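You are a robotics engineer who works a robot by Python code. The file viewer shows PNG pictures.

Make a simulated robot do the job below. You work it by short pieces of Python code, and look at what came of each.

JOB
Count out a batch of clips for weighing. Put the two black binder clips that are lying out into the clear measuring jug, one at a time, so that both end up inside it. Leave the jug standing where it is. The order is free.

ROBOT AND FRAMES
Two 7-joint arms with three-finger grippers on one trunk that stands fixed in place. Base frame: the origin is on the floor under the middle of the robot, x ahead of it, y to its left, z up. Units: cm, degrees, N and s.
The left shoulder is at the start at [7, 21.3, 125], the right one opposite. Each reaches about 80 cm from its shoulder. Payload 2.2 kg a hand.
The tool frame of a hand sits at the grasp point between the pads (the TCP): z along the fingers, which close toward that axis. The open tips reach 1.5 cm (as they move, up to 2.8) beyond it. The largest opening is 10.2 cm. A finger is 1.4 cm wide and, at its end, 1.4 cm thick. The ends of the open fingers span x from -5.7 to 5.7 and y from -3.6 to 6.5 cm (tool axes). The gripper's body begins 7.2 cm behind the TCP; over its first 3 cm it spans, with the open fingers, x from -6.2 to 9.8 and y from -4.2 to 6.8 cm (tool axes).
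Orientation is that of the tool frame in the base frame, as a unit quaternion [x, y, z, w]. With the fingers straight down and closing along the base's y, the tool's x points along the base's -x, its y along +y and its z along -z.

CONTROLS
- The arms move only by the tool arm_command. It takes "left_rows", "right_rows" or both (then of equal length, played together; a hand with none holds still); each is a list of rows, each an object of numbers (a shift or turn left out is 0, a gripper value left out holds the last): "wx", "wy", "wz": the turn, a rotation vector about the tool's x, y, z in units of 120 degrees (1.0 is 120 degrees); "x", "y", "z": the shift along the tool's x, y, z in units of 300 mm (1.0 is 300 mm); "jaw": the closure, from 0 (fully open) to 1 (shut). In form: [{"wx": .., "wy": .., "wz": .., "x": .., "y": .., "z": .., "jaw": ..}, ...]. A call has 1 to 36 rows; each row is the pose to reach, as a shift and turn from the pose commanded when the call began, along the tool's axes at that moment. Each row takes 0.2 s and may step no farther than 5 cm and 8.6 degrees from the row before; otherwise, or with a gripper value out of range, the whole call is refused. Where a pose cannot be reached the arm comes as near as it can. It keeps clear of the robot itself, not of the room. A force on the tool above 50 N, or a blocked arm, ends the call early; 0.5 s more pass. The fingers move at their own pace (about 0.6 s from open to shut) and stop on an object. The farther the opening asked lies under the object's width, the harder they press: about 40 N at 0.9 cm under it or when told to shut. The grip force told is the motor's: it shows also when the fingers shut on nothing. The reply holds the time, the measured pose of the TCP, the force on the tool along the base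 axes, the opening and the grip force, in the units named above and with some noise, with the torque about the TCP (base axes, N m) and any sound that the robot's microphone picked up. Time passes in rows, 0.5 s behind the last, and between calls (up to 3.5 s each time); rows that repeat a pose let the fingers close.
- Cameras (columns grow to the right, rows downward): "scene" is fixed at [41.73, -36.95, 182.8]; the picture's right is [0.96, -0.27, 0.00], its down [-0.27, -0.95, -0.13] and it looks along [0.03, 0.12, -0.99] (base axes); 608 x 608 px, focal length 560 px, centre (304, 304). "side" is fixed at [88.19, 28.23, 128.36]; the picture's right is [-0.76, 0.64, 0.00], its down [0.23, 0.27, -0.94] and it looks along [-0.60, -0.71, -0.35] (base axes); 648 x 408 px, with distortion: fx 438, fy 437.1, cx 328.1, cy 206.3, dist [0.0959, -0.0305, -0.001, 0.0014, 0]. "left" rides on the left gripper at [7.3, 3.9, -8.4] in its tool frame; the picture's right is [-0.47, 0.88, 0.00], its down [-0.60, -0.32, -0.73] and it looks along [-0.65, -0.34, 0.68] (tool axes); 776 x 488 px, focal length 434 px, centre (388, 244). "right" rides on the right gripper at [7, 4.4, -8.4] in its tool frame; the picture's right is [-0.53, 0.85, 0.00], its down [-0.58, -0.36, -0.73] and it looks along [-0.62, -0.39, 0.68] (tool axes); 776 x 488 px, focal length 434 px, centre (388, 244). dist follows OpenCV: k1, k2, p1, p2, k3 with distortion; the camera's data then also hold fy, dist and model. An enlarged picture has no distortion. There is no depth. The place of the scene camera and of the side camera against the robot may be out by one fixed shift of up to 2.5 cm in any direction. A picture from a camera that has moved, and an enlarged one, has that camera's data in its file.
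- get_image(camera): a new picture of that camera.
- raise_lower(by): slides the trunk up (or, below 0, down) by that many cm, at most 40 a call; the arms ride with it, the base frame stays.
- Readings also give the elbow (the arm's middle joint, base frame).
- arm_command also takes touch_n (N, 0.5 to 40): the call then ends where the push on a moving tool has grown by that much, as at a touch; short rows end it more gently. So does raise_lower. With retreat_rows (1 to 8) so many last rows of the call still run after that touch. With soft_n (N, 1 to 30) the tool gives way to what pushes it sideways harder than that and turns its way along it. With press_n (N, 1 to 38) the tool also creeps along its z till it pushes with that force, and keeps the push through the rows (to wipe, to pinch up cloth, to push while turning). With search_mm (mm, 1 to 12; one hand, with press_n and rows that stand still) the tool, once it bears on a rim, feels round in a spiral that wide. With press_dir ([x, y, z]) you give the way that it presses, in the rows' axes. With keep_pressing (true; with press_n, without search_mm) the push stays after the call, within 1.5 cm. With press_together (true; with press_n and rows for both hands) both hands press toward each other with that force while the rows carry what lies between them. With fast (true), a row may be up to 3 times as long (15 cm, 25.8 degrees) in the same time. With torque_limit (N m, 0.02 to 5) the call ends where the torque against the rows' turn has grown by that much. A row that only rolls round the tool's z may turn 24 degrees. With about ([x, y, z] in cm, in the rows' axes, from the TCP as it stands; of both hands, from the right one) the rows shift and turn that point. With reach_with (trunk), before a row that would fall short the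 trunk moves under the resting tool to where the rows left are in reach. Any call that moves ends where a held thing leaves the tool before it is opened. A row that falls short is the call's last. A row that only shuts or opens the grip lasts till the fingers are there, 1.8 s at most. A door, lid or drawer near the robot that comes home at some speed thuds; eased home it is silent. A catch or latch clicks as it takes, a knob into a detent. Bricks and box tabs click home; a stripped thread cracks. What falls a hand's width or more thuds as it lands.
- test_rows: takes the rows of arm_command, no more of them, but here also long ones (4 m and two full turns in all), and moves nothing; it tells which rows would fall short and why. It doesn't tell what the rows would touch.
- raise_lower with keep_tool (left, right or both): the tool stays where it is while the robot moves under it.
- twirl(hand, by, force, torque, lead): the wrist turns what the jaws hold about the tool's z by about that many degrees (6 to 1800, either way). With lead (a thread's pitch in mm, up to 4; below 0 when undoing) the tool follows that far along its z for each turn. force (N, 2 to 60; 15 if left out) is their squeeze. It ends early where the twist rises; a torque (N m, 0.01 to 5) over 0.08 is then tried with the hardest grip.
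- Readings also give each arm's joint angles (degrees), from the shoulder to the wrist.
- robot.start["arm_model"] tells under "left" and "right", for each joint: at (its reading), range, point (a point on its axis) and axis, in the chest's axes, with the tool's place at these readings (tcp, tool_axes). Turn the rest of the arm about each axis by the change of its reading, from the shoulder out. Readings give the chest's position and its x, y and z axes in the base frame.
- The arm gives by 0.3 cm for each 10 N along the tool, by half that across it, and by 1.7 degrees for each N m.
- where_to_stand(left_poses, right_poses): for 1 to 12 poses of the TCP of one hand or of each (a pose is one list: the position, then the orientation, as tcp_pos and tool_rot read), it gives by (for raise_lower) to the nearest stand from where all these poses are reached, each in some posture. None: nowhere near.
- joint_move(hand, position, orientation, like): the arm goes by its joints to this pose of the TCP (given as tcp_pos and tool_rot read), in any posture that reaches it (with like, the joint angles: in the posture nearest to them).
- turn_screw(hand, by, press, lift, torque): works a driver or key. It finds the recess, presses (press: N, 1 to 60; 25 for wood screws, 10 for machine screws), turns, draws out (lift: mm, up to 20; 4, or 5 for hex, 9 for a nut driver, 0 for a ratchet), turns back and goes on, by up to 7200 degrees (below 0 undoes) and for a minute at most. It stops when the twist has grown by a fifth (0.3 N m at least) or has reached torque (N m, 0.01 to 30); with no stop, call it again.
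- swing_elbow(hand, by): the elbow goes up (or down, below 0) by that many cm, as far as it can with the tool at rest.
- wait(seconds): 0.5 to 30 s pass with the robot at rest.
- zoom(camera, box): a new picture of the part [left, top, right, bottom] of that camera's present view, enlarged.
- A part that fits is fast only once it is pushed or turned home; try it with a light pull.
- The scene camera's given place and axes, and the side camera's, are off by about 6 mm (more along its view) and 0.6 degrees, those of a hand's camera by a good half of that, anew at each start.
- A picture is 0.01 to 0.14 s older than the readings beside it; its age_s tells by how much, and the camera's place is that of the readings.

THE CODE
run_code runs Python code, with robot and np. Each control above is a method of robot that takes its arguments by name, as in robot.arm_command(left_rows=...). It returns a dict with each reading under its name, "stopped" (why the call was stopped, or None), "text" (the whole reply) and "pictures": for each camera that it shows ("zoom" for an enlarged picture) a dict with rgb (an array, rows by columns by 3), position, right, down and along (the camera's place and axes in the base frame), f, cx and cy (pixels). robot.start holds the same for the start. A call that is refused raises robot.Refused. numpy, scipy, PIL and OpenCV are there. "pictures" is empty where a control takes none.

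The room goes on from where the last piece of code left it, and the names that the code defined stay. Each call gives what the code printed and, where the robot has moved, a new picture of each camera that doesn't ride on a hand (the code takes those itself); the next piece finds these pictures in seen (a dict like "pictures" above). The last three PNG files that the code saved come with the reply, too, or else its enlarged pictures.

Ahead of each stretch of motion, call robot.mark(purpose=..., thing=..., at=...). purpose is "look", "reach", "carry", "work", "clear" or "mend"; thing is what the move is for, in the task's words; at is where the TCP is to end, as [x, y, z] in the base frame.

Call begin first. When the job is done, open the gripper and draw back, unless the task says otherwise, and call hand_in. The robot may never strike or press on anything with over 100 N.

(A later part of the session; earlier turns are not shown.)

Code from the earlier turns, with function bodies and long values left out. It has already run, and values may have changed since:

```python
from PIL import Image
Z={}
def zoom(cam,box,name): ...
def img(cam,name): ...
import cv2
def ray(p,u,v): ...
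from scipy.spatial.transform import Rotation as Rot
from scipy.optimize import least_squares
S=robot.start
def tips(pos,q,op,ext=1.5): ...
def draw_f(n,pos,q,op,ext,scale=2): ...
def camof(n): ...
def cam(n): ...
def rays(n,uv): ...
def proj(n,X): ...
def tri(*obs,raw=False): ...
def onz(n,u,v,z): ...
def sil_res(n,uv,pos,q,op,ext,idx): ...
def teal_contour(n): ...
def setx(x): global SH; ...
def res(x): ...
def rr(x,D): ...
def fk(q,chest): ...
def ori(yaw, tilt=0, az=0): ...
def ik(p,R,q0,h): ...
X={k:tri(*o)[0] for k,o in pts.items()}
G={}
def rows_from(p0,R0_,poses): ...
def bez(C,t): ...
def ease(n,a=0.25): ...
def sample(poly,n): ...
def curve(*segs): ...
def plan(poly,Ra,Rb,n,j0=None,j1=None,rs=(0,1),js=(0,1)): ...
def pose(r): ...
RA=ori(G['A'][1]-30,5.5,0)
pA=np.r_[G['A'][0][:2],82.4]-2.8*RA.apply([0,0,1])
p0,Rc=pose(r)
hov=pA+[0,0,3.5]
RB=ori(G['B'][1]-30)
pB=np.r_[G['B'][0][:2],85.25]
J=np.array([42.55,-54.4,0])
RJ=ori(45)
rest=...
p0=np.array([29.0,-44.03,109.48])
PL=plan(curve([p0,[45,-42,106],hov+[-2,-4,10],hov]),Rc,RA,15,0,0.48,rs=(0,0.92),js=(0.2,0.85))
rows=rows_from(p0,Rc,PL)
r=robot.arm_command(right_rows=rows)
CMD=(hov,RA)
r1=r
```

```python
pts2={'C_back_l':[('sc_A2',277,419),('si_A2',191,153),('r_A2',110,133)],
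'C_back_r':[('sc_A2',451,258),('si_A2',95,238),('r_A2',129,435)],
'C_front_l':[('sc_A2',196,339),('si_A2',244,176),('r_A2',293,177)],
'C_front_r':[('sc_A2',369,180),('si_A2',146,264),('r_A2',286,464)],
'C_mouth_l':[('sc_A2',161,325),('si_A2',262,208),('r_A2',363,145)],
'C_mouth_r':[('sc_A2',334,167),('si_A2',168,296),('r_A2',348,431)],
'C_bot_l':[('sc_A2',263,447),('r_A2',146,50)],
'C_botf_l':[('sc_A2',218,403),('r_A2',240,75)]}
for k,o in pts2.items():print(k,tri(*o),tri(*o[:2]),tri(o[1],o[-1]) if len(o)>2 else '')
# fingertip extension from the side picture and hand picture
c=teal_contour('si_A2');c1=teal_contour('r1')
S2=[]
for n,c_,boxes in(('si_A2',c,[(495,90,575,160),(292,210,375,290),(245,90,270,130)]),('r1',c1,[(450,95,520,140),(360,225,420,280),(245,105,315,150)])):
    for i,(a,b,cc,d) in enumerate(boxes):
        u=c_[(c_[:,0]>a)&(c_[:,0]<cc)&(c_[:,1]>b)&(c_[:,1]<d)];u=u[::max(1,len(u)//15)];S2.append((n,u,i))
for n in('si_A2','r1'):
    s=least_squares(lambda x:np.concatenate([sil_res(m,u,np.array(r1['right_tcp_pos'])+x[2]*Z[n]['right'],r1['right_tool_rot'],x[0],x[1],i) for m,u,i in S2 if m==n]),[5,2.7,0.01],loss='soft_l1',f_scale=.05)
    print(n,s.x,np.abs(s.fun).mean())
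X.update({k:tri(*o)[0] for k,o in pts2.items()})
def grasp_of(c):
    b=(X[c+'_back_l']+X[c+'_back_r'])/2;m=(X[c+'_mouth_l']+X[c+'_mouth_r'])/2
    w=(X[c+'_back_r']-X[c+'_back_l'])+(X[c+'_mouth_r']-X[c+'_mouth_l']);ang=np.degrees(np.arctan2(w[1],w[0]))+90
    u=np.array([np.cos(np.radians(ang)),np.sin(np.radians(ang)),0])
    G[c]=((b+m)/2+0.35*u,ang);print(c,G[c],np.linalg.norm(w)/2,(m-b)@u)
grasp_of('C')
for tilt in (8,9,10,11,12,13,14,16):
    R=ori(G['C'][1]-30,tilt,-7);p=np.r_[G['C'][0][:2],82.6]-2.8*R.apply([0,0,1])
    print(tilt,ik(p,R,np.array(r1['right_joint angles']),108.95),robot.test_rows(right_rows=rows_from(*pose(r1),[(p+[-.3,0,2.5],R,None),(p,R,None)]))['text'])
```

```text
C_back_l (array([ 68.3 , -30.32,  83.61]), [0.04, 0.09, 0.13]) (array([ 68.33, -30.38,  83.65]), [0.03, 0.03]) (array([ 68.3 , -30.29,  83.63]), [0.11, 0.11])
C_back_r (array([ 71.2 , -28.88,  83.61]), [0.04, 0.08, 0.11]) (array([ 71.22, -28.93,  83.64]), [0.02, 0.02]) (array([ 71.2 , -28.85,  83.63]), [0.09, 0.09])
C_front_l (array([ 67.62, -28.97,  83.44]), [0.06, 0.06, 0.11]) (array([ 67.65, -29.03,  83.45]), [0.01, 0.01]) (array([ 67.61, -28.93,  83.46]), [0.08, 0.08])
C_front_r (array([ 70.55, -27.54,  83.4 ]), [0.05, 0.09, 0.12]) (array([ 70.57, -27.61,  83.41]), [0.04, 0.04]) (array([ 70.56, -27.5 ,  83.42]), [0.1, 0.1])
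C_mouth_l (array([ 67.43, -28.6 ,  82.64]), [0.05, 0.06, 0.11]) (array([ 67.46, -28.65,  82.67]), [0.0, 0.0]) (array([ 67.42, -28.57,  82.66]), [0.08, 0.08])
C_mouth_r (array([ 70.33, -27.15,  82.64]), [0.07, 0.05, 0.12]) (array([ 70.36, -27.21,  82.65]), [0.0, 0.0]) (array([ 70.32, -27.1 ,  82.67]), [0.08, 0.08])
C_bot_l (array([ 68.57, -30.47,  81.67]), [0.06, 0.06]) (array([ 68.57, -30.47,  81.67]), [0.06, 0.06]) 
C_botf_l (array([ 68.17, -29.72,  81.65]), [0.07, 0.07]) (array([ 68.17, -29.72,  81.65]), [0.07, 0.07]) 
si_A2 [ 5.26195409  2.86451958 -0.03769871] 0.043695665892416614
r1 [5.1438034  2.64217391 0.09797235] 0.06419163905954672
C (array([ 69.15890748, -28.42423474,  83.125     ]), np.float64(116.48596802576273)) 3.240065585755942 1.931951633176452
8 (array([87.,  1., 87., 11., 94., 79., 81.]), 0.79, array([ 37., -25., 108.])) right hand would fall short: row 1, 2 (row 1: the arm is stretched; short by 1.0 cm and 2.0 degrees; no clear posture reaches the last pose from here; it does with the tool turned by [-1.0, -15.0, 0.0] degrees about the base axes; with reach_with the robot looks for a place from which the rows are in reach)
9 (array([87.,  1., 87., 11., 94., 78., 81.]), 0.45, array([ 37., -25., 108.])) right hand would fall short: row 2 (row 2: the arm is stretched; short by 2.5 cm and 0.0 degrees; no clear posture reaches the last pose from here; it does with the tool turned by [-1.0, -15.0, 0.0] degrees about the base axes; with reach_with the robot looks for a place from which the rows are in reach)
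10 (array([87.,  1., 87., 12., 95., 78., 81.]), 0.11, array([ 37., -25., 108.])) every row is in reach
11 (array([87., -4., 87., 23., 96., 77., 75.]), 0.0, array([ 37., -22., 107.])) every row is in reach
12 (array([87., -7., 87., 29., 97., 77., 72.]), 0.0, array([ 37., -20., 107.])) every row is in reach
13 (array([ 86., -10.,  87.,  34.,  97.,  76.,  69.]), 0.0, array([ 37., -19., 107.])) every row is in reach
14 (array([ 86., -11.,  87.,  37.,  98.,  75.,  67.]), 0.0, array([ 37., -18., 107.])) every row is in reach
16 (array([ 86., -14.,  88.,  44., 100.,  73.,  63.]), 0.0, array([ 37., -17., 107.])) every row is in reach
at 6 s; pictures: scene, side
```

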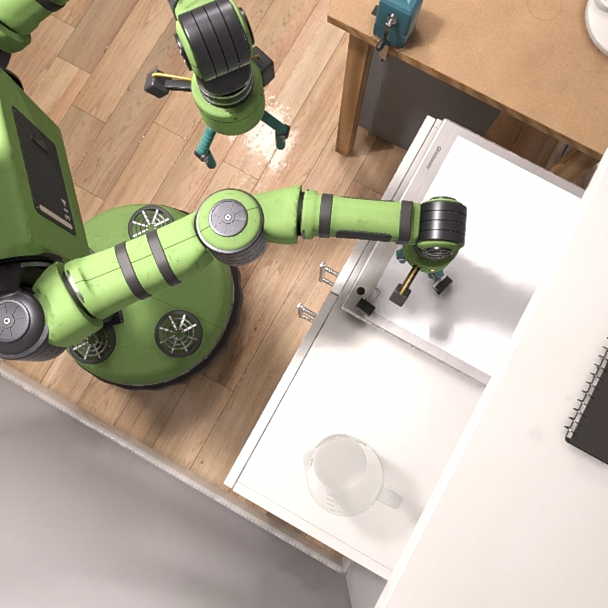

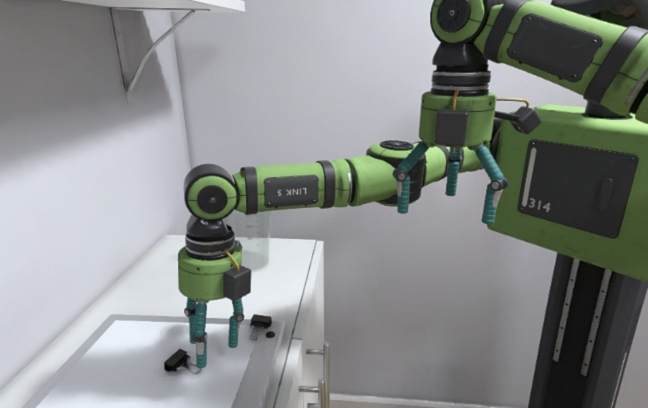

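```python
def frame(c):
    ang=G[c][1];v=np.array([np.cos(np.radians(ang)),np.sin(np.radians(ang)),0]);u=np.array([v[1],-v[0],0])
    b=(X[c+'_back_l']+X[c+'_back_r'])/2;m=(X[c+'_mouth_l']+X[c+'_mouth_r'])/2
    b=b+u*((m-b)@u)/2
    return b,u,v
b,u,v=frame('C')
def onplane(n,uv,P0,nrm):
    o,d=rays(n,uv);d=d[0];return o+d*((P0-o)@nrm)/(d@nrm)
for nm,uv in dict(top=(95,238),bot=(98,289),cut=(130,302),mouth=(168,297)).items():
    q=onplane('si_A2',uv,b+1.61*u,u);print(nm,round((q-b)@v,2),round(q[2],2))
for nm,uv in dict(top=(110,133),bot=(146,50),cut=(240,75),mouth=(363,145)).items():
    q=onplane('r_A2',uv,b-1.61*u,u);print('hand',nm,round((q-b)@v,2),round(q[2],2))
ZP=82.0
def pinch(c,a,e,clear,v0,op=5.1):
    b,u,v=frame(c)
    R=Rot.from_rotvec(-v*np.radians(e))*Rot.from_rotvec(-u*np.radians(a))*ori(G[c][1]-30)
    z=R.apply([0,0,1]);T=np.array(tips([0,0,0],R.as_quat(),3.9,2.8));i=np.argsort(T@v)[1:];mid=T[i].mean(0)
    low=min(np.array(tips([0,0,0],R.as_quat(),o_,x_))[:,2].min() for o_,x_ in((3.9,2.8),(op,2.73)))-0.65*np.hypot(z[0],z[1])
    pz=ZP+clear-low
    mz=pz+mid[2];k=(ZP+0.95-mz)/z[2];m2=mid+k*z
    p=np.r_[(b+v*v0-m2)[:2],pz]
    return p,R
for a,e in((22,4),(25,3),(27,2),(29,2),(31,1),(33,0)):
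    p,R=pinch('C',a,e,0.2,0.35)
    T=np.array(tips(p,R.as_quat(),3.9,2.8))-[b[0],b[1],ZP]
    print(a,e,p.round(2),R.apply([0,0,1]).round(2),np.c_[T@u,T@v,T[:,2]].round(2).tolist())
    print('   ',ik(p,R,np.array(r1['right_joint angles']),108.95),robot.test_rows(right_rows=rows_from(*CMD,[(p-2.8*R.apply([0,0,1]),R,None),(p,R,None)]))['text'])
```

```text
top -0.1 83.62
bot -0.26 82.12
cut 0.67 82.06
mouth 1.86 82.62
hand top 0.1 83.54
hand bot -0.08 82.06
hand cut 0.75 82.0
hand mouth 2.02 82.55
22 4 [ 69.54 -29.63  85.78] [ 0.22 -0.31 -0.92] [[-2.27, 0.25, 0.53], [2.31, 0.25, 0.85], [-0.09, -3.44, 2.18]]
    (array([ 84., -10.,  79.,  25.,  87.,  72.,  82.]), 0.0, array([ 37., -19., 106.])) every row is in reach
25 3 [ 69.52 -29.48  85.78] [ 0.23 -0.36 -0.91] [[-2.28, 0.23, 0.57], [2.31, 0.23, 0.81], [-0.07, -3.38, 2.36]]
    (array([ 83., -12.,  77.,  27.,  86.,  71.,  83.]), 0.0, array([ 37., -18., 106.])) every row is in reach
27 2 [ 69.53 -29.38  85.76] [ 0.23 -0.39 -0.89] [[-2.28, 0.21, 0.59], [2.3, 0.21, 0.75], [-0.05, -3.34, 2.47]]
    (array([ 83., -13.,  76.,  27.,  84.,  71.,  84.]), 0.0, array([ 37., -17., 106.])) every row is in reach
29 2 [ 69.47 -29.28  85.79] [ 0.24 -0.42 -0.87] [[-2.28, 0.21, 0.62], [2.3, 0.21, 0.78], [-0.06, -3.27, 2.62]]
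    (array([ 82., -15.,  75.,  31.,  84.,  70.,  84.]), 0.0, array([ 37., -16., 105.])) every row is in reach
31 1 [ 69.48 -29.18  85.76] [ 0.24 -0.45 -0.86] [[-2.29, 0.19, 0.64], [2.3, 0.19, 0.72], [-0.03, -3.22, 2.73]]
    (array([ 81., -16.,  73.,  30.,  82.,  70.,  85.]), 0.0, array([ 37., -16., 105.])) every row is in reach
33 0 [ 69.49 -29.09  85.73] [ 0.24 -0.49 -0.84] [[-2.29, 0.16, 0.66], [2.29, 0.16, 0.66], [0.0, -3.17, 2.82]]
    (array([ 80., -16.,  72.,  29.,  81.,  70.,  87.]), 0.0, array([ 36., -16., 105.])) every row is in reach
at 6 s; pictures: scene, side
```

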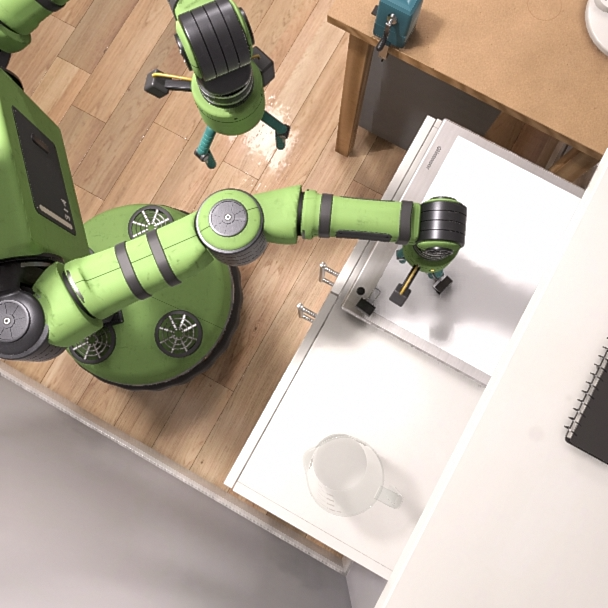

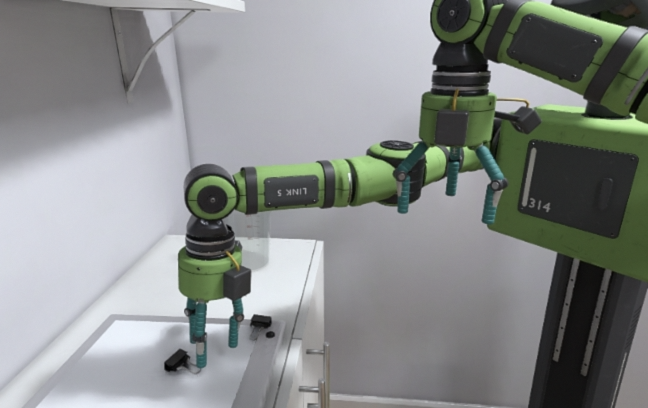

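```python
pC,RC=pinch('C',27,2,0.2,0.45);zC=RC.apply([0,0,1])
pre=pC-1.3*zC
PL=plan(curve([CMD[0],pre-2.6*zC,pre]),CMD[1],RC,7,rs=(0,0.9))
for p,R,_ in PL:
    T=np.array(tips(p,R.as_quat(),5.1,2.75))-[b[0],b[1],ZP];print(np.c_[T@u,T@v,T[:,2]].round(1).tolist())
rows=rows_from(*CMD,PL)
t=robot.test_rows(right_rows=rows)['text'];print(t)
if 'every row' in t:
    robot.mark(purpose='reach',thing='black binder clip',at=[float(a) for a in pC.round(1)])
    r=robot.arm_command(right_rows=rows);print(r['text']);CMD=(pre,RC);print(pre,RC.as_quat());r2=r
    img('right','r2');zoom('side',[135,315,235,385],'si_h2');zoom('right',[230,60,550,290],'r_h2')
```

```text
max step 1.26 5.76
[[-3.1, 8.5, 3.6], [2.4, 7.5, 4.2], [-1.3, 3.2, 4.2]]
[[-3.1, 7.1, 3.6], [2.5, 6.3, 4.1], [-1.1, 2.0, 4.5]]
[[-3.0, 5.5, 3.5], [2.6, 4.9, 3.9], [-0.8, 0.5, 4.8]]
[[-2.9, 3.9, 3.2], [2.7, 3.5, 3.6], [-0.5, -0.9, 4.9]]
[[-2.9, 2.4, 2.7], [2.7, 2.2, 3.0], [-0.3, -2.2, 4.8]]
[[-2.9, 1.4, 1.9], [2.8, 1.4, 2.1], [-0.1, -3.0, 4.3]]
[[-2.8, 1.2, 1.6], [2.8, 1.2, 1.8], [-0.1, -3.2, 3.9]]
every row is in reach
t: 7.9
left_tcp_pos: [41.16, -3.36, 109.61]
left_tool_rot: [0.0, 1.0, 0.0, 0.0]
left_force: [-0.9, 0.6, 0.3]
left_moment: [0.01, -0.01, -0.02]
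left_opening: 10.01
left_grasp_force: 0.1
left_joint angles: [111.6, 6.6, -74.9, 82.1, -70.0, 109.3, -98.1]
left_elbow: [34.74, 21.91, 120.68]
right_tcp_pos: [69.3, -28.65, 86.96]
right_tool_rot: [-0.662, 0.712, -0.228, -0.051]
right_force: [-0.3, -1.8, -0.6]
right_moment: [-0.01, 0.05, 0.01]
right_opening: 5.03
right_grasp_force: 0.1
right_joint angles: [83.5, -14.8, 75.5, 29.6, 84.2, 72.2, 83.2]
right_elbow: [36.78, -16.3, 106.14]
right joints allow a turn about the tool's z of: [90.0, -250.0]
trunk travel left (down, up): [-62.7, 31.3]
chest position: [-0.04, 0.06, 108.94]
chest axes: [[1.0, 0.0, -0.0001], [0.0, 1.0, 0.0001], [0.0001, -0.0001, 1.0]]
[ 69.18158816 -28.78059935  86.91986679] [-0.66309528  0.71101092 -0.22839105 -0.05104563]
r2 {'position': array([ 62.36, -31.77,  95.79]), 'right': array([-0.7539,  0.5074, -0.4175]), 'down': array([0.2529, 0.8104, 0.5284]), 'along': array([ 0.6064,  0.2928, -0.7393]), 'f': 434.1, 'cx': 388.0, 'cy': 244.0, 'age_s': 0.126}
si_h2 (411, 648, 3) {'position': array([ 88.19,  28.23, 128.36]), 'right': array([-0.7644,  0.6448,  0.    ]), 'down': array([ 0.2286,  0.271 , -0.935 ]), 'along': array([-0.6029, -0.7147, -0.3546]), 'f': 2596.2, 'cx': 1157.2, 'cy': -633.7, 'age_s': 0.103}
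r_h2 (488, 776, 3) {'position': array([ 62.36, -31.77,  95.79]), 'right': array([-0.7539,  0.5074, -0.4175]), 'down': array([0.2529, 0.8104, 0.5284]), 'along': array([ 0.6064,  0.2928, -0.7393]), 'f': 921.1, 'cx': 383.8, 'cy': 390.4, 'age_s': 0.126}
at 8 s; pictures: scene, side, r2.png, si_h2.png, r_h2.png
```

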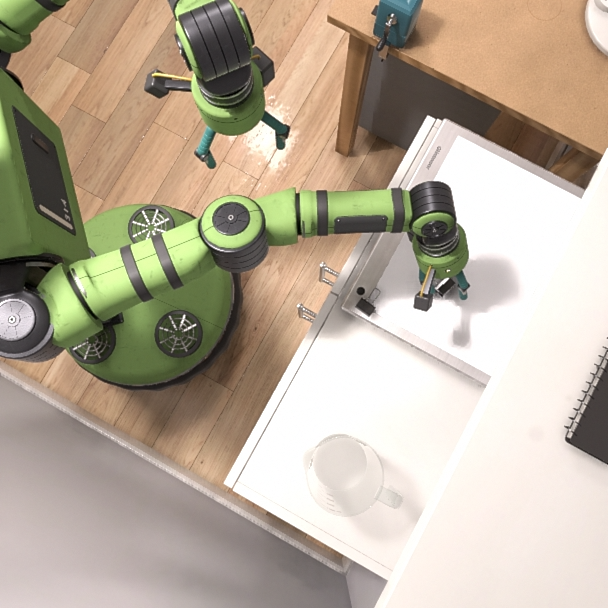

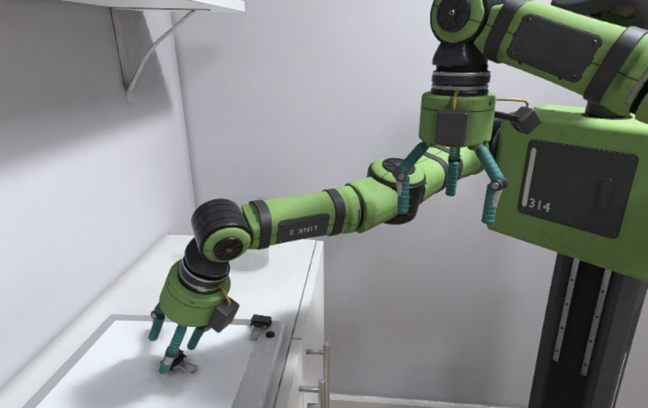

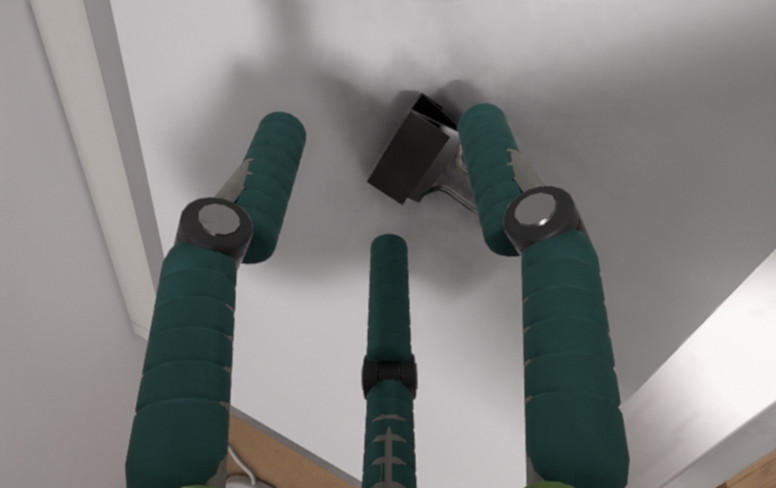

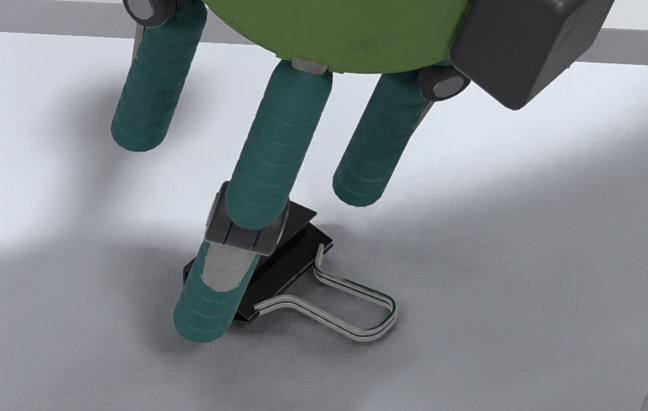

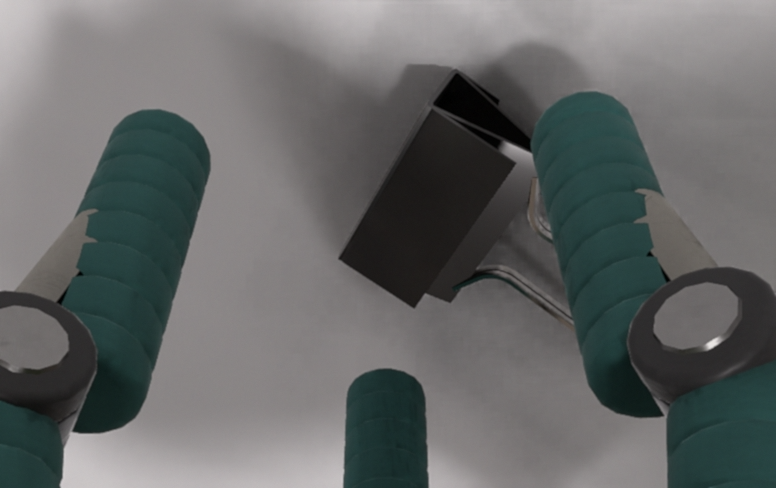

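```python
obs={'C_back_l':(430,106),'C_back_r':(338,258),'C_front_l':(517,163),'C_front_r':(415,308),'C_mouth_r':(451,302)}
s=least_squares(lambda d:np.concatenate([proj('r_h2',X[k]-d)-uv for k,uv in obs.items()]),[0,0,0.]);
pm,Rm=pose(r2)
camoff=np.mean([Rot.from_quat(q['right_tool_rot']).inv().apply(Z[n]['position']-np.array(q['right_tcp_pos'])) for n,q in(('r0',S),('r1',r1),('r2',r2))],0);print(camoff)
ph=Z['r2']['position']-Rm.apply(camoff)+s.x
print('hand cam: tcp - cmd',(ph-pre).round(2),s.fun.round(1))
c=teal_contour('si_h2');S3=[]
for i,(a_,b_,cc,d) in enumerate([(325,140,410,212),(168,295,245,350),(105,85,190,158)]):
    w=c[(c[:,0]>a_)&(c[:,0]<cc)&(c[:,1]>b_)&(c[:,1]<d)];S3.append(('si_h2',w[::max(1,len(w)//20)],i))
o,dv=rays('si_h2',[250,230]);dv=dv[0]
s=least_squares(lambda x:np.r_[np.concatenate([sil_res(m,w,ph+x,Rm.as_quat(),5.15,2.73,i) for m,w,i in S3]),x@dv*3],[.01,.01,.01],loss='soft_l1',f_scale=.05)
d=ph+s.x-pre;print('side: tcp - cmd',d.round(2),'u,v',d@u,d@v,np.abs(s.fun).mean())
d=ph-pre;print('hand u,v',d@u,d@v)
```

```text
[ 7.04039794  4.40757257 -8.21210047]
hand cam: tcp - cmd [-0.21  0.76  0.28] [ 0.9 -0.8  0.8  0.5  0.3  1.  -2.  -0.8 -0.2  0.1]
side: tcp - cmd [0.39 0.55 0.34] u,v 0.5957179143002577 0.31302669756914553 0.04068736067602402
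hand u,v 0.15538339770983334 0.7764440215953609
at 8 s; pictures: none, as the robot has not moved
```

```python
for n,q in(('r0',S),('r1',r1),('r2',r2)):
    R_=Rot.from_quat(q['right_tool_rot']);print(R_.inv().apply(Z[n]['position']-np.array(q['right_tcp_pos'])).round(2),R_.inv().apply(Z[n]['along']).round(3),R_.inv().apply(Z[n]['right']).round(3))
zoom('scene',[405,250,485,330],'sc_h2')
def overlay(n,pos,R,op,ext,keys,scale=2):
    im=cv2.resize(Z[n]['rgb'].copy(),None,fx=scale,fy=scale,interpolation=cv2.INTER_CUBIC)
    for e in (ext-.1,ext-1.5):
      for t in tips(pos,R.as_quat(),op,e):
        c=(np.array([proj(n,t+R.apply([.7*np.cos(a),.7*np.sin(a),0])) for a in np.linspace(0,6.283,40)])+.5)*scale
        cv2.polylines(im,[c.round().astype(np.int32)],True,(255,0,0),1)
    for k in keys:
        cv2.circle(im,tuple(int(a) for a in (proj(n,X[k])+.5)*scale),4,(255,255,0),1)
    Image.fromarray(im).save(n+'_o.png')
K=[k for k in X if k.startswith('C_') and 'bot' not in k]
for n in('sc_h2','si_h2','r_h2'):overlay(n,pm,Rm,5.15,2.73,K)
```

```text
[ 7.07  4.39 -8.23] [-0.618 -0.391  0.682] [-0.534  0.846  0.001]
[ 7.05  4.46 -8.17] [-0.621 -0.39   0.68 ] [-0.532  0.847 -0.   ]
[ 7.    4.37 -8.23] [-0.618 -0.39   0.683] [-0.534  0.846 -0.   ]
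sc_h2 (608, 608, 3) {'position': array([ 41.73, -36.95, 182.8 ]), 'right': array([ 0.962 , -0.2731,  0.    ]), 'down': array([-0.2709, -0.9543, -0.1263]), 'along': array([ 0.0345,  0.1215, -0.992 ]), 'f': 4253.2, 'cx': -767.6, 'cy': 410.4, 'age_s': 0.109}
at 8 s; pictures: sc_h2_o.png, si_h2_o.png, r_h2_o.png
```

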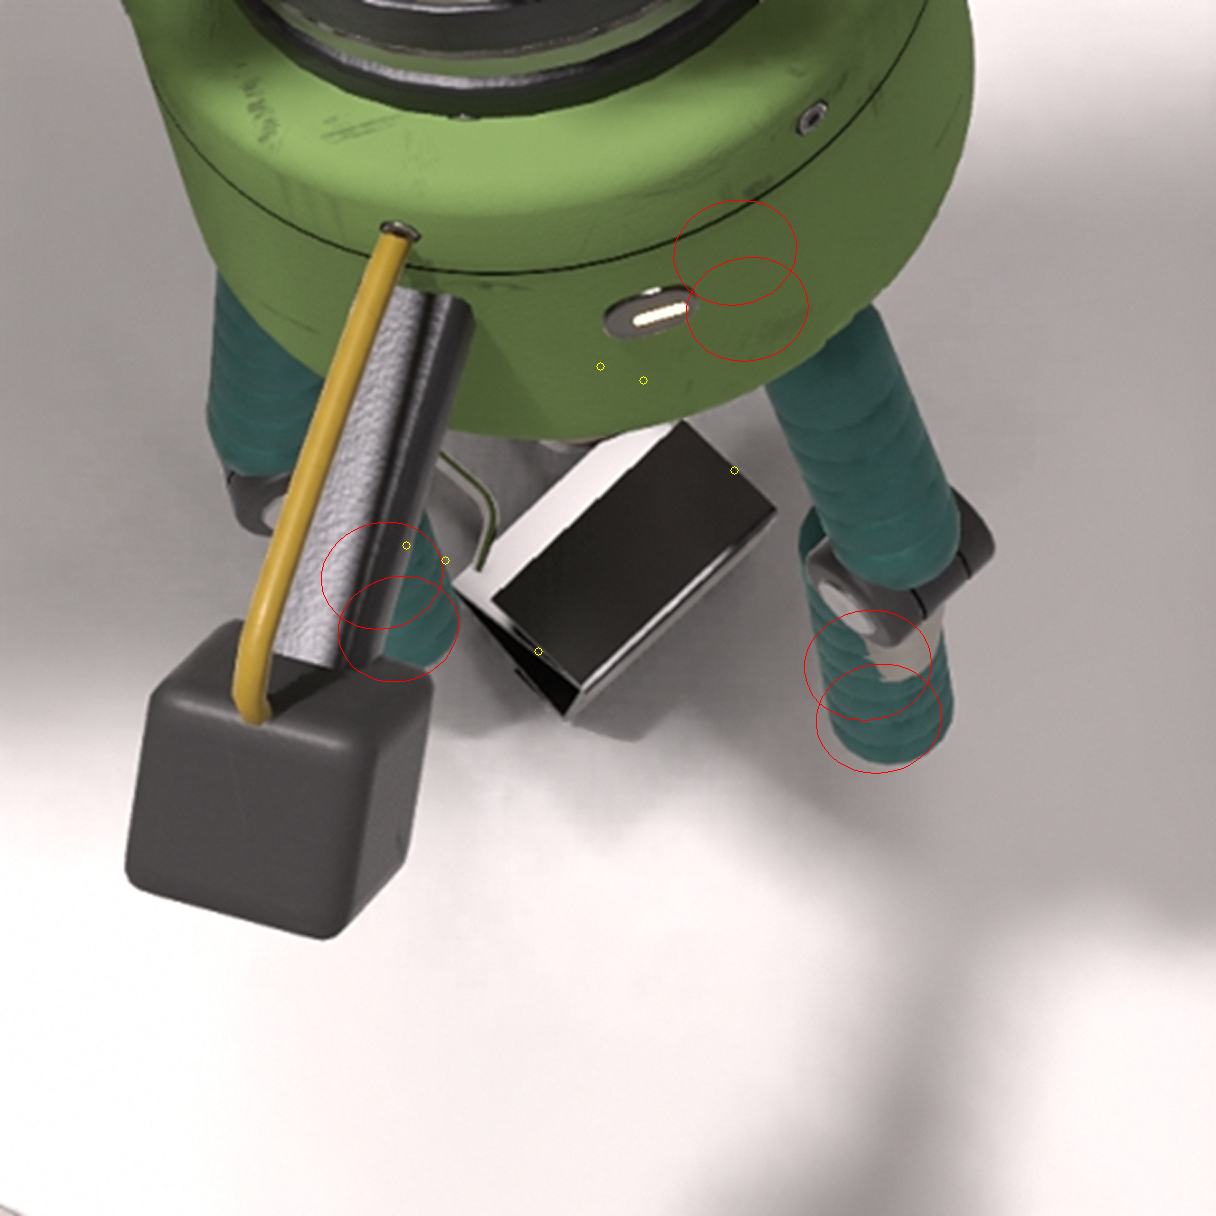

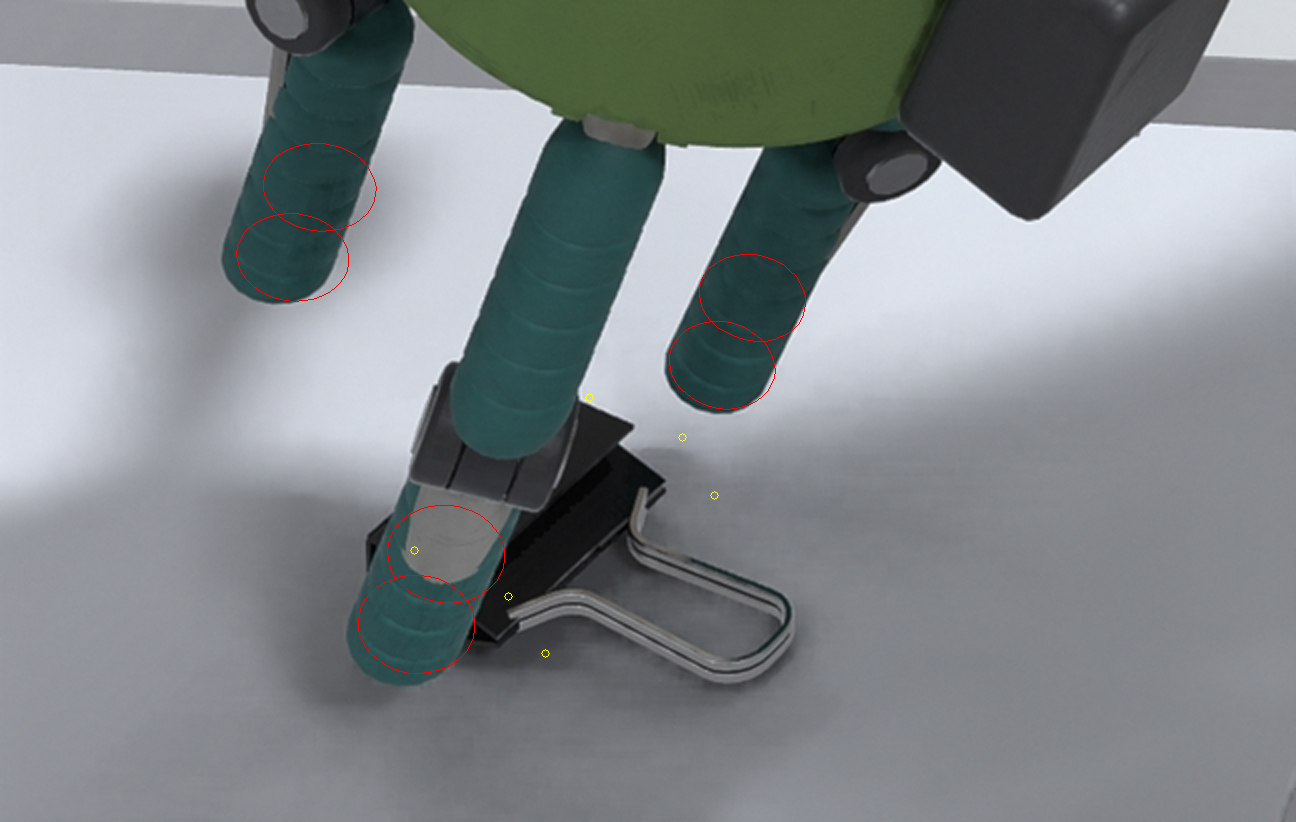

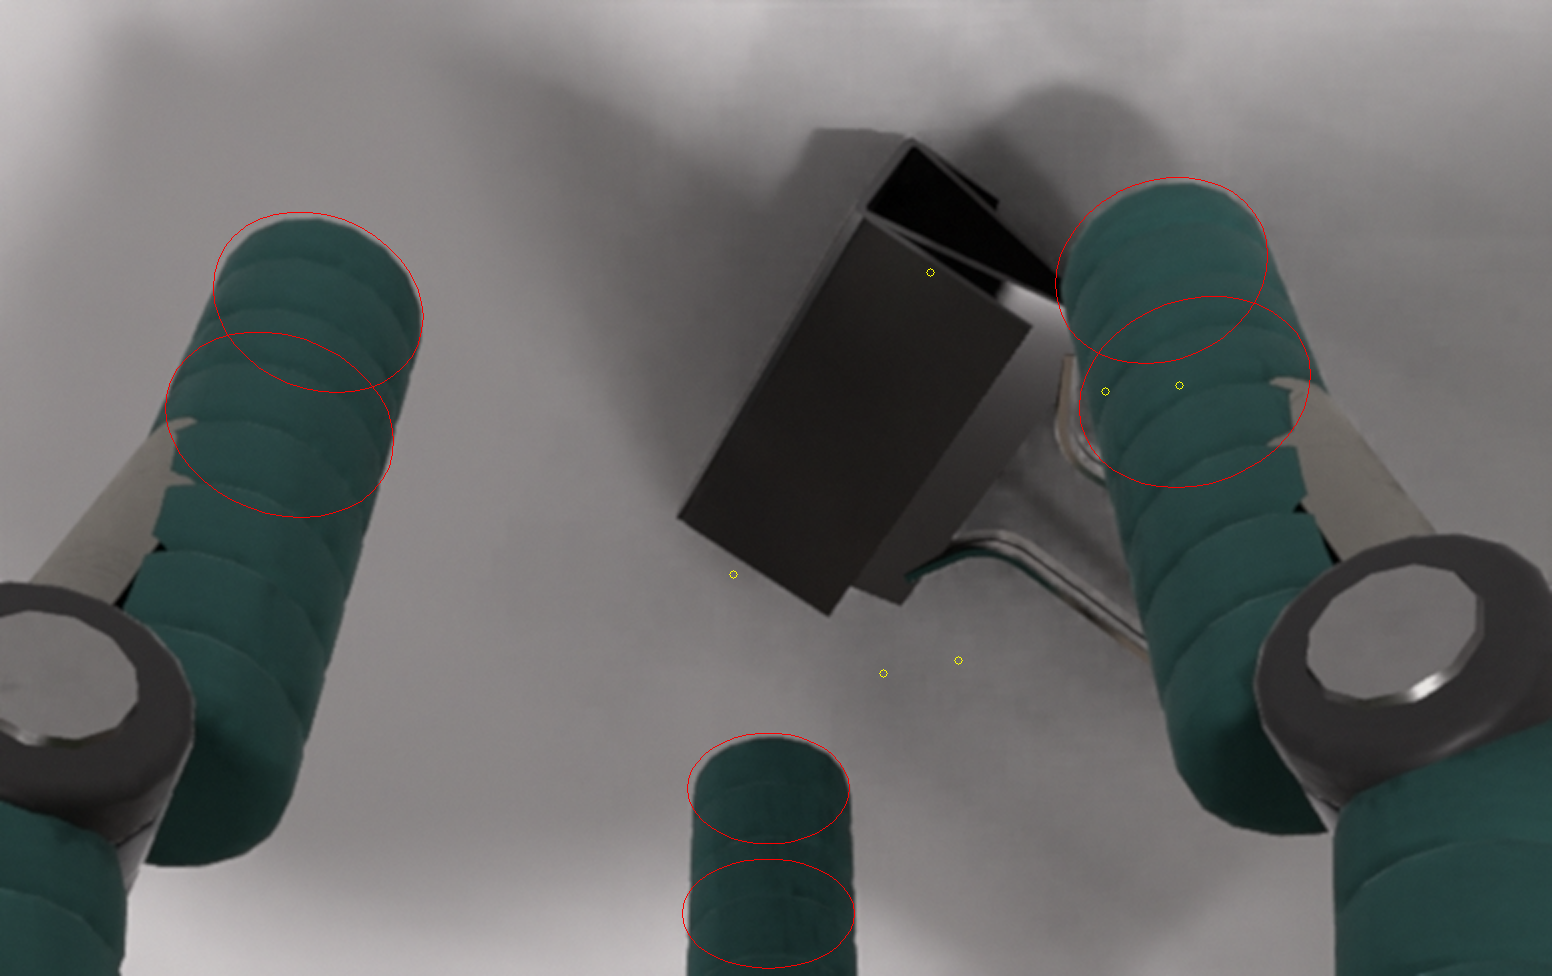

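```python
old=Z['r_h2']['rgb'].astype(float);zoom('right',[230,60,550,290],'r_h2b');print('diff',np.abs(old-Z['r_h2b']['rgb']).mean(),(np.abs(old-Z['r_h2b']['rgb']).max(2)>40).sum())
pts3={'D_back_l':[('sc_h2',291.5,345),('r_h2',430,106)],
'D_back_r':[('sc_h2',388,255),('r_h2',338,258),('si_h2',183,268)],
'D_front_l':[('sc_h2',246.5,299),('r_h2',517,163),('si_h2',317,213)],
'D_mouth_l':[('sc_h2',226,290),('si_h2',333,242)],
'D_mouth_r':[('r_h2',451,302),('si_h2',249,321)]}
for k,o in pts3.items():
    q=tri(*o);print(k,q,(q[0]-X['C'+k[1:]]).round(2))
# rigid planar fit of the earlier corner set
allobs=[(k[2:],)+o for k,oo in pts3.items() for o in oo]+[('front_r','sc_h2',341,210),('front_r','r_h2',415,308)]
c0=np.mean([X[k] for k in K],0)
def mv(x,k):return Rot.from_euler('z',x[2],degrees=True).apply(X['C_'+k]-c0)+c0+[x[0],x[1],0]
for cams in(('sc_h2',),('si_h2',),('r_h2',),('sc_h2','si_h2','r_h2')):
    s=least_squares(lambda x:np.concatenate([proj(n,mv(x,k))-[a_,b_] for k,n,a_,b_ in allobs if n in cams]),[.1,-.5,0.1]);print(cams,s.x.round(2),np.abs(s.fun).mean().round(1))
for k in K:X['D'+k[1:]]=mv(s.x,k[2:])
grasp_of('D');b,u,v=frame('D')
for a,e in((27,2),(28,2.5),(29,2.5)):
    p,R=pinch('D',a,e,0.25,0.45)
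    print(a,e,p.round(2),(p-pC).round(2),ik(p,R,np.array(r2['right_joint angles']),108.95),robot.test_rows(right_rows=rows_from(*CMD,[(p,R,None)]))['text'])
```

```text
r_h2b (488, 776, 3) {'position': array([ 62.36, -31.77,  95.79]), 'right': array([-0.7539,  0.5074, -0.4175]), 'down': array([0.2529, 0.8104, 0.5284]), 'along': array([ 0.6064,  0.2928, -0.7393]), 'f': 921.1, 'cx': 383.8, 'cy': 390.4, 'age_s': 0.126}
diff 2.021032265787843 0
D_back_l (array([ 68.82, -30.88,  83.11]), [0.0, 0.0]) [ 0.52 -0.56 -0.5 ]
D_back_r (array([ 71.53, -29.51,  83.56]), [0.04, 0.08, 0.06]) [ 0.33 -0.63 -0.05]
D_front_l (array([ 67.98, -29.59,  83.4 ]), [0.07, 0.08, 0.03]) [ 0.36 -0.62 -0.04]
D_mouth_l (array([ 67.84, -29.16,  82.67]), [0.0, 0.0]) [ 0.41 -0.56  0.03]
D_mouth_r (array([ 70.64, -27.79,  82.54]), [0.04, 0.04]) [ 0.31 -0.64 -0.1 ]
('sc_h2',) [ 0.37 -0.59  0.11] 1.2
('si_h2',) [ 0.38 -0.61  0.15] 0.5
('r_h2',) [ 0.22 -0.63  0.23] 1.3
('sc_h2', 'si_h2', 'r_h2') [ 0.3  -0.62  0.11] 2.5
D (array([ 69.45634451, -29.0399257 ,  83.125     ]), np.float64(116.5954705937371)) 3.2400655857559335 1.9319516331764477
27 2 [ 69.77 -29.88  85.81] [ 0.29 -0.59  0.05] (array([ 83., -11.,  75.,  23.,  84.,  71.,  86.]), 0.0, array([ 37., -19., 106.])) every row is in reach
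28 2.5 [ 69.71 -29.83  85.85] [ 0.23 -0.54  0.09] (array([ 82., -13.,  75.,  28.,  84.,  70.,  84.]), 0.0, array([ 37., -17., 106.])) every row is in reach
29 2.5 [ 69.69 -29.78  85.86] [ 0.2  -0.49  0.1 ] (array([ 82., -15.,  75.,  30.,  84.,  69.,  83.]), 0.0, array([ 37., -16., 105.])) every row is in reach
at 8 s; pictures: scene, side, r_h2b.png
```

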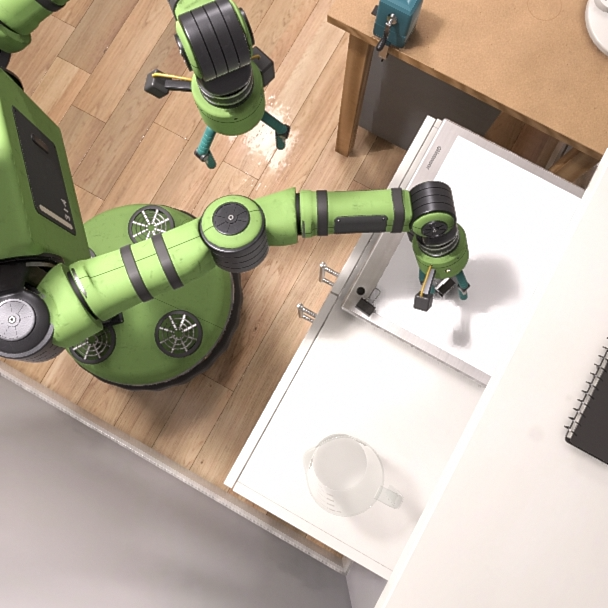

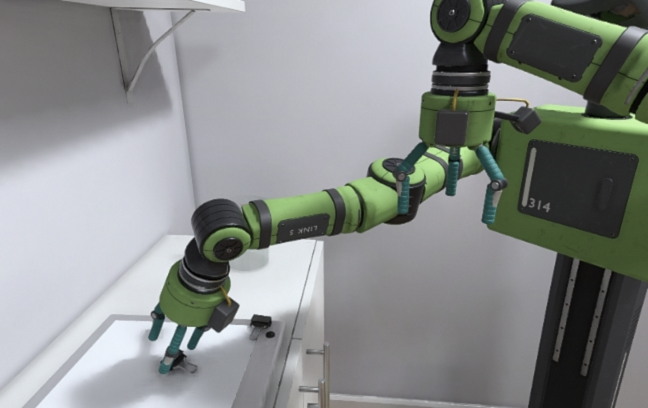

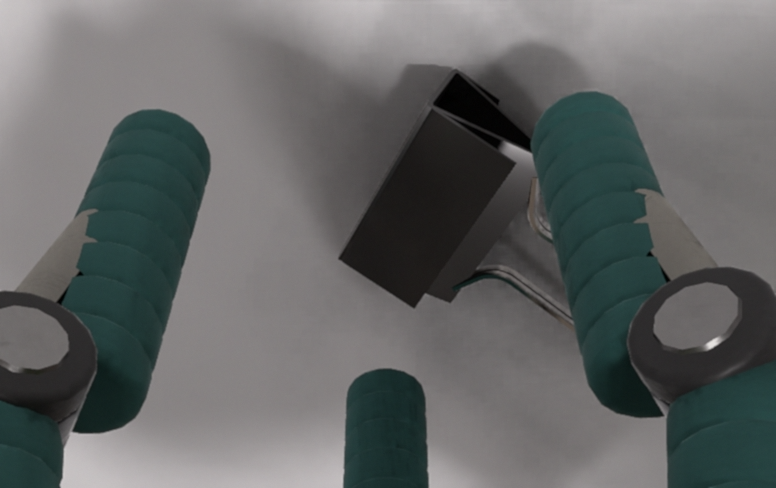

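```python
pD,RD=pinch('D',27.5,2.3,0.2,0.38);pD=pD-0.15*u-0.05*v-[0,0,0.04]
PL=plan(curve([CMD[0],pD]),CMD[1],RD,3)
robot.mark(purpose='reach',thing='black binder clip',at=[float(a) for a in pD.round(1)])
r=robot.arm_command(right_rows=rows_from(*CMD,PL),touch_n=5);print(r['text']);CMD=(pD,RD);print(pD);r3=r
zoom('side',[135,315,235,385],'si_h3');zoom('right',[230,60,550,290],'r_h3');zoom('scene',[405,250,485,330],'sc_h3')
KD=['D'+k[1:] for k in K]
for n in('sc_h3','si_h3','r_h3'):overlay(n,*pose(r),5.15,2.73,KD,scale=1.5)
```

```text
max step 0.77 0.25
t: 9.2
left_tcp_pos: [41.11, -3.3, 109.63]
left_tool_rot: [-0.001, 1.0, 0.0, 0.0]
left_force: [0.2, -0.2, 0.1]
left_moment: [0.01, 0.03, 0.01]
left_opening: 10.01
left_grasp_force: 0.0
left_joint angles: [111.6, 6.6, -74.9, 82.1, -70.0, 109.3, -98.1]
left_elbow: [34.74, 21.91, 120.68]
right_tcp_pos: [69.61, -29.91, 85.81]
right_tool_rot: [-0.661, 0.712, -0.232, -0.049]
right_force: [-0.4, 1.8, 2.3]
right_moment: [0.1, 0.08, -0.03]
right_opening: 5.03
right_grasp_force: 0.4
right_joint angles: [82.8, -11.4, 75.4, 25.0, 84.3, 70.6, 85.1]
right_elbow: [37.11, -18.19, 105.93]
right joints allow a turn about the tool's z of: [80.0, -250.0]
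trunk travel left (down, up): [-62.7, 31.3]
chest position: [-0.09, 0.11, 108.94]
chest axes: [[1.0, 0.0, 0.0004], [0.0, 1.0, -0.0004], [-0.0004, 0.0004, 1.0]]
[ 69.66977823 -30.05547041  85.7433072 ]
si_h3 (411, 648, 3) {'position': array([ 88.19,  28.23, 128.36]), 'right': array([-0.7644,  0.6448,  0.    ]), 'down': array([ 0.2286,  0.271 , -0.935 ]), 'along': array([-0.6029, -0.7147, -0.3546]), 'f': 2596.2, 'cx': 1157.2, 'cy': -633.7, 'age_s': 0.127}
r_h3 (488, 776, 3) {'position': array([ 62.73, -33.  ,  94.61]), 'right': array([-0.7512,  0.5058, -0.4239]), 'down': array([0.2476, 0.8114, 0.5294]), 'along': array([ 0.6117,  0.2928, -0.7348]), 'f': 921.1, 'cx': 383.8, 'cy': 390.4, 'age_s': 0.116}
sc_h3 (608, 608, 3) {'position': array([ 41.73, -36.95, 182.8 ]), 'right': array([ 0.962 , -0.2731,  0.    ]), 'down': array([-0.2709, -0.9543, -0.1263]), 'along': array([ 0.0345,  0.1215, -0.992 ]), 'f': 4253.2, 'cx': -767.6, 'cy': 410.4, 'age_s': 0.099}
at 9 s; pictures: scene, side, sc_h3_o.png, si_h3_o.png, r_h3_o.png
```

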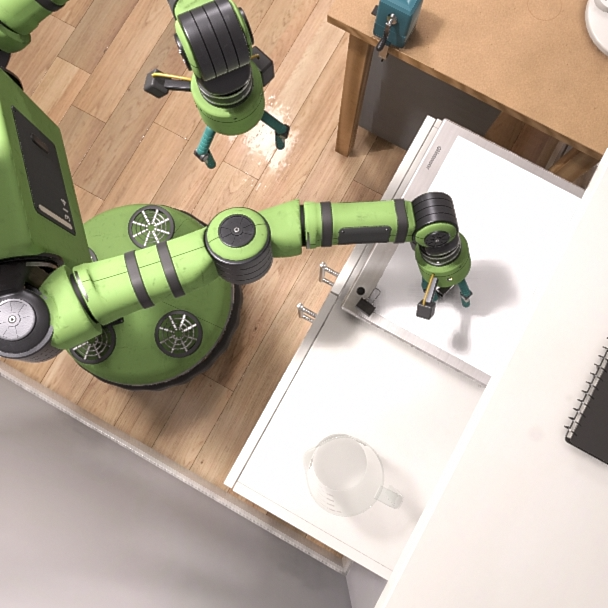

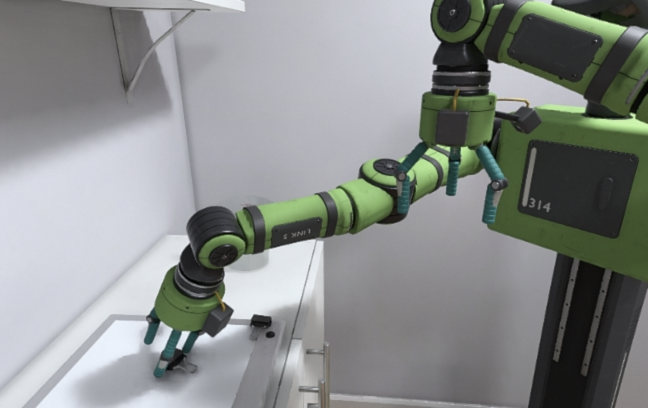

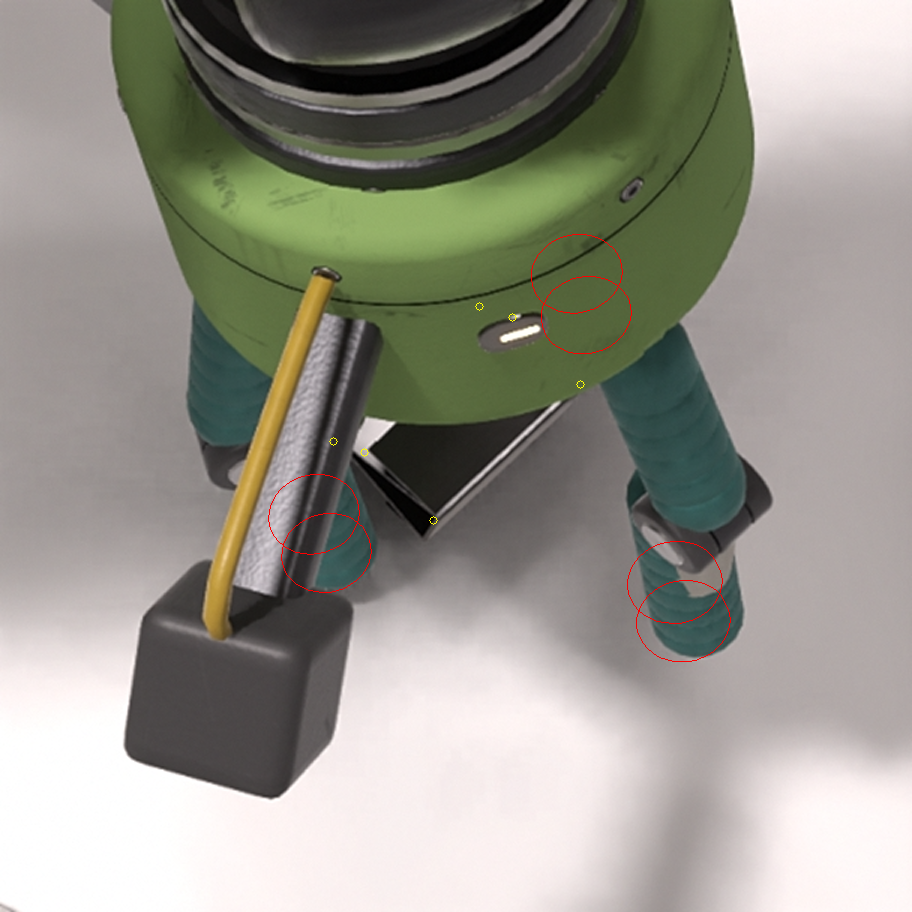

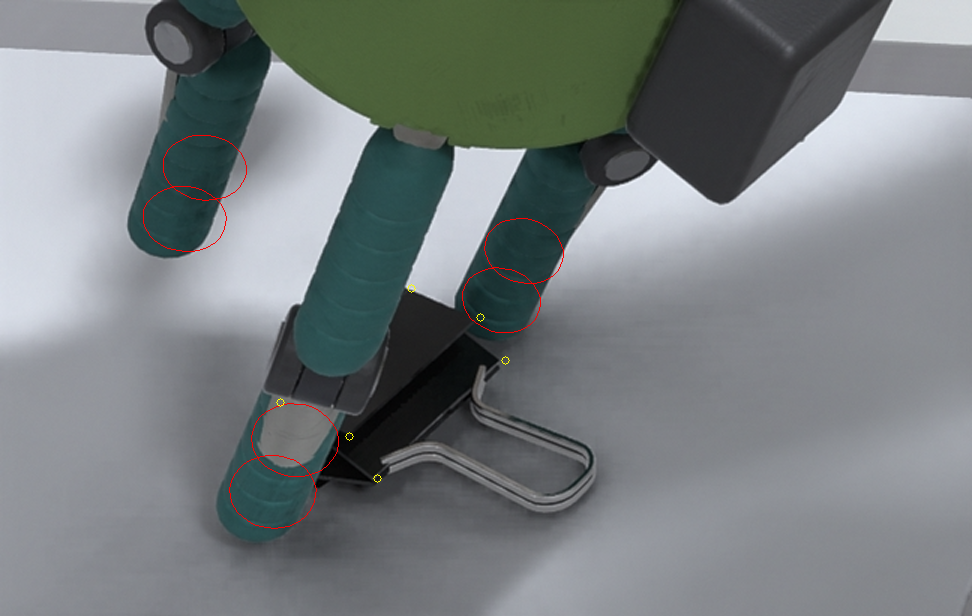

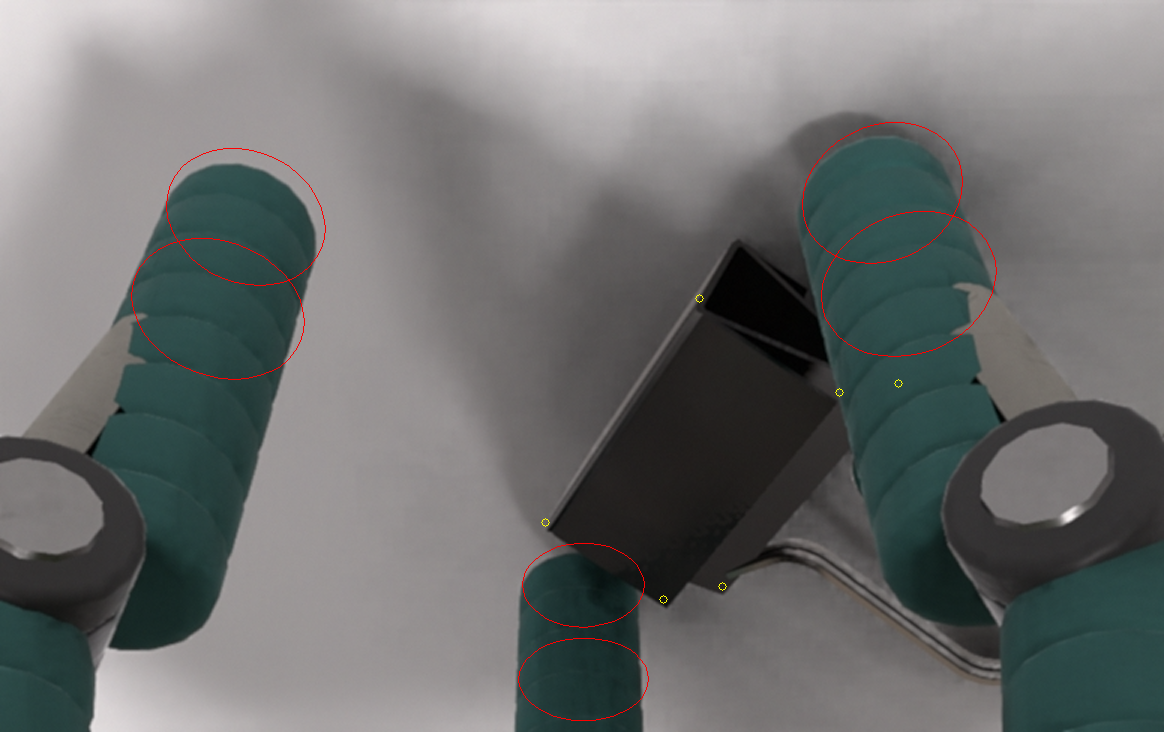

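```python
pG=pD+0.13*v+[0,0,0.15]
PL=[(pG,RD,0.54),(pG,RD,0.60),(pG,RD,0.66)]
r=robot.arm_command(right_rows=rows_from(*CMD,PL));print(r['text']);CMD=(pG,RD);r4=r
zoom('side',[135,315,235,385],'si_h4');zoom('right',[230,60,550,290],'r_h4')
```

```text
t: 10.4
left_tcp_pos: [41.15, -3.34, 109.61]
left_tool_rot: [0.0, 1.0, 0.0, 0.0]
left_force: [-0.6, -0.2, 0.6]
left_mean force: [0.05, 0.03, -0.15]
left_moment: [-0.06, -0.02, 0.02]
left_opening: 10.01
left_grasp_force: 0.0
left_joint angles: [111.6, 6.6, -74.9, 82.1, -70.0, 109.3, -98.1]
left_elbow: [34.74, 21.91, 120.68]
right_tcp_pos: [69.76, -29.88, 85.81]
right_tool_rot: [-0.661, 0.712, -0.232, -0.049]
right_force: [0.4, -0.1, 0.4]
right_mean force: [0.0, -0.16, -0.02]
right_moment: [0.01, -0.02, 0.01]
right_opening: 3.56
right_grasp_force: 12.8
right_joint angles: [82.7, -12.3, 75.5, 26.7, 84.4, 70.6, 84.2]
right_elbow: [36.83, -17.68, 105.72]
right joints allow a turn about the tool's z of: [90.0, -250.0]
trunk travel left (down, up): [-62.7, 31.3]
chest position: [-0.05, 0.08, 108.94]
chest axes: [[1.0, 0.0, 0.0], [0.0, 1.0, -0.0001], [0.0, 0.0001, 1.0]]
si_h4 (411, 648, 3) {'position': array([ 88.19,  28.23, 128.36]), 'right': array([-0.7644,  0.6448,  0.    ]), 'down': array([ 0.2286,  0.271 , -0.935 ]), 'along': array([-0.6029, -0.7147, -0.3546]), 'f': 2596.2, 'cx': 1157.2, 'cy': -633.7, 'age_s': 0.115}
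r_h4 (488, 776, 3) {'position': array([ 62.57, -32.98,  94.79]), 'right': array([-0.751 ,  0.5068, -0.4234]), 'down': array([0.249 , 0.8112, 0.5292]), 'along': array([ 0.6116,  0.292 , -0.7354]), 'f': 921.1, 'cx': 383.8, 'cy': 390.4, 'age_s': 0.104}
at 10 s; pictures: scene, side, si_h4.png, r_h4.png
```

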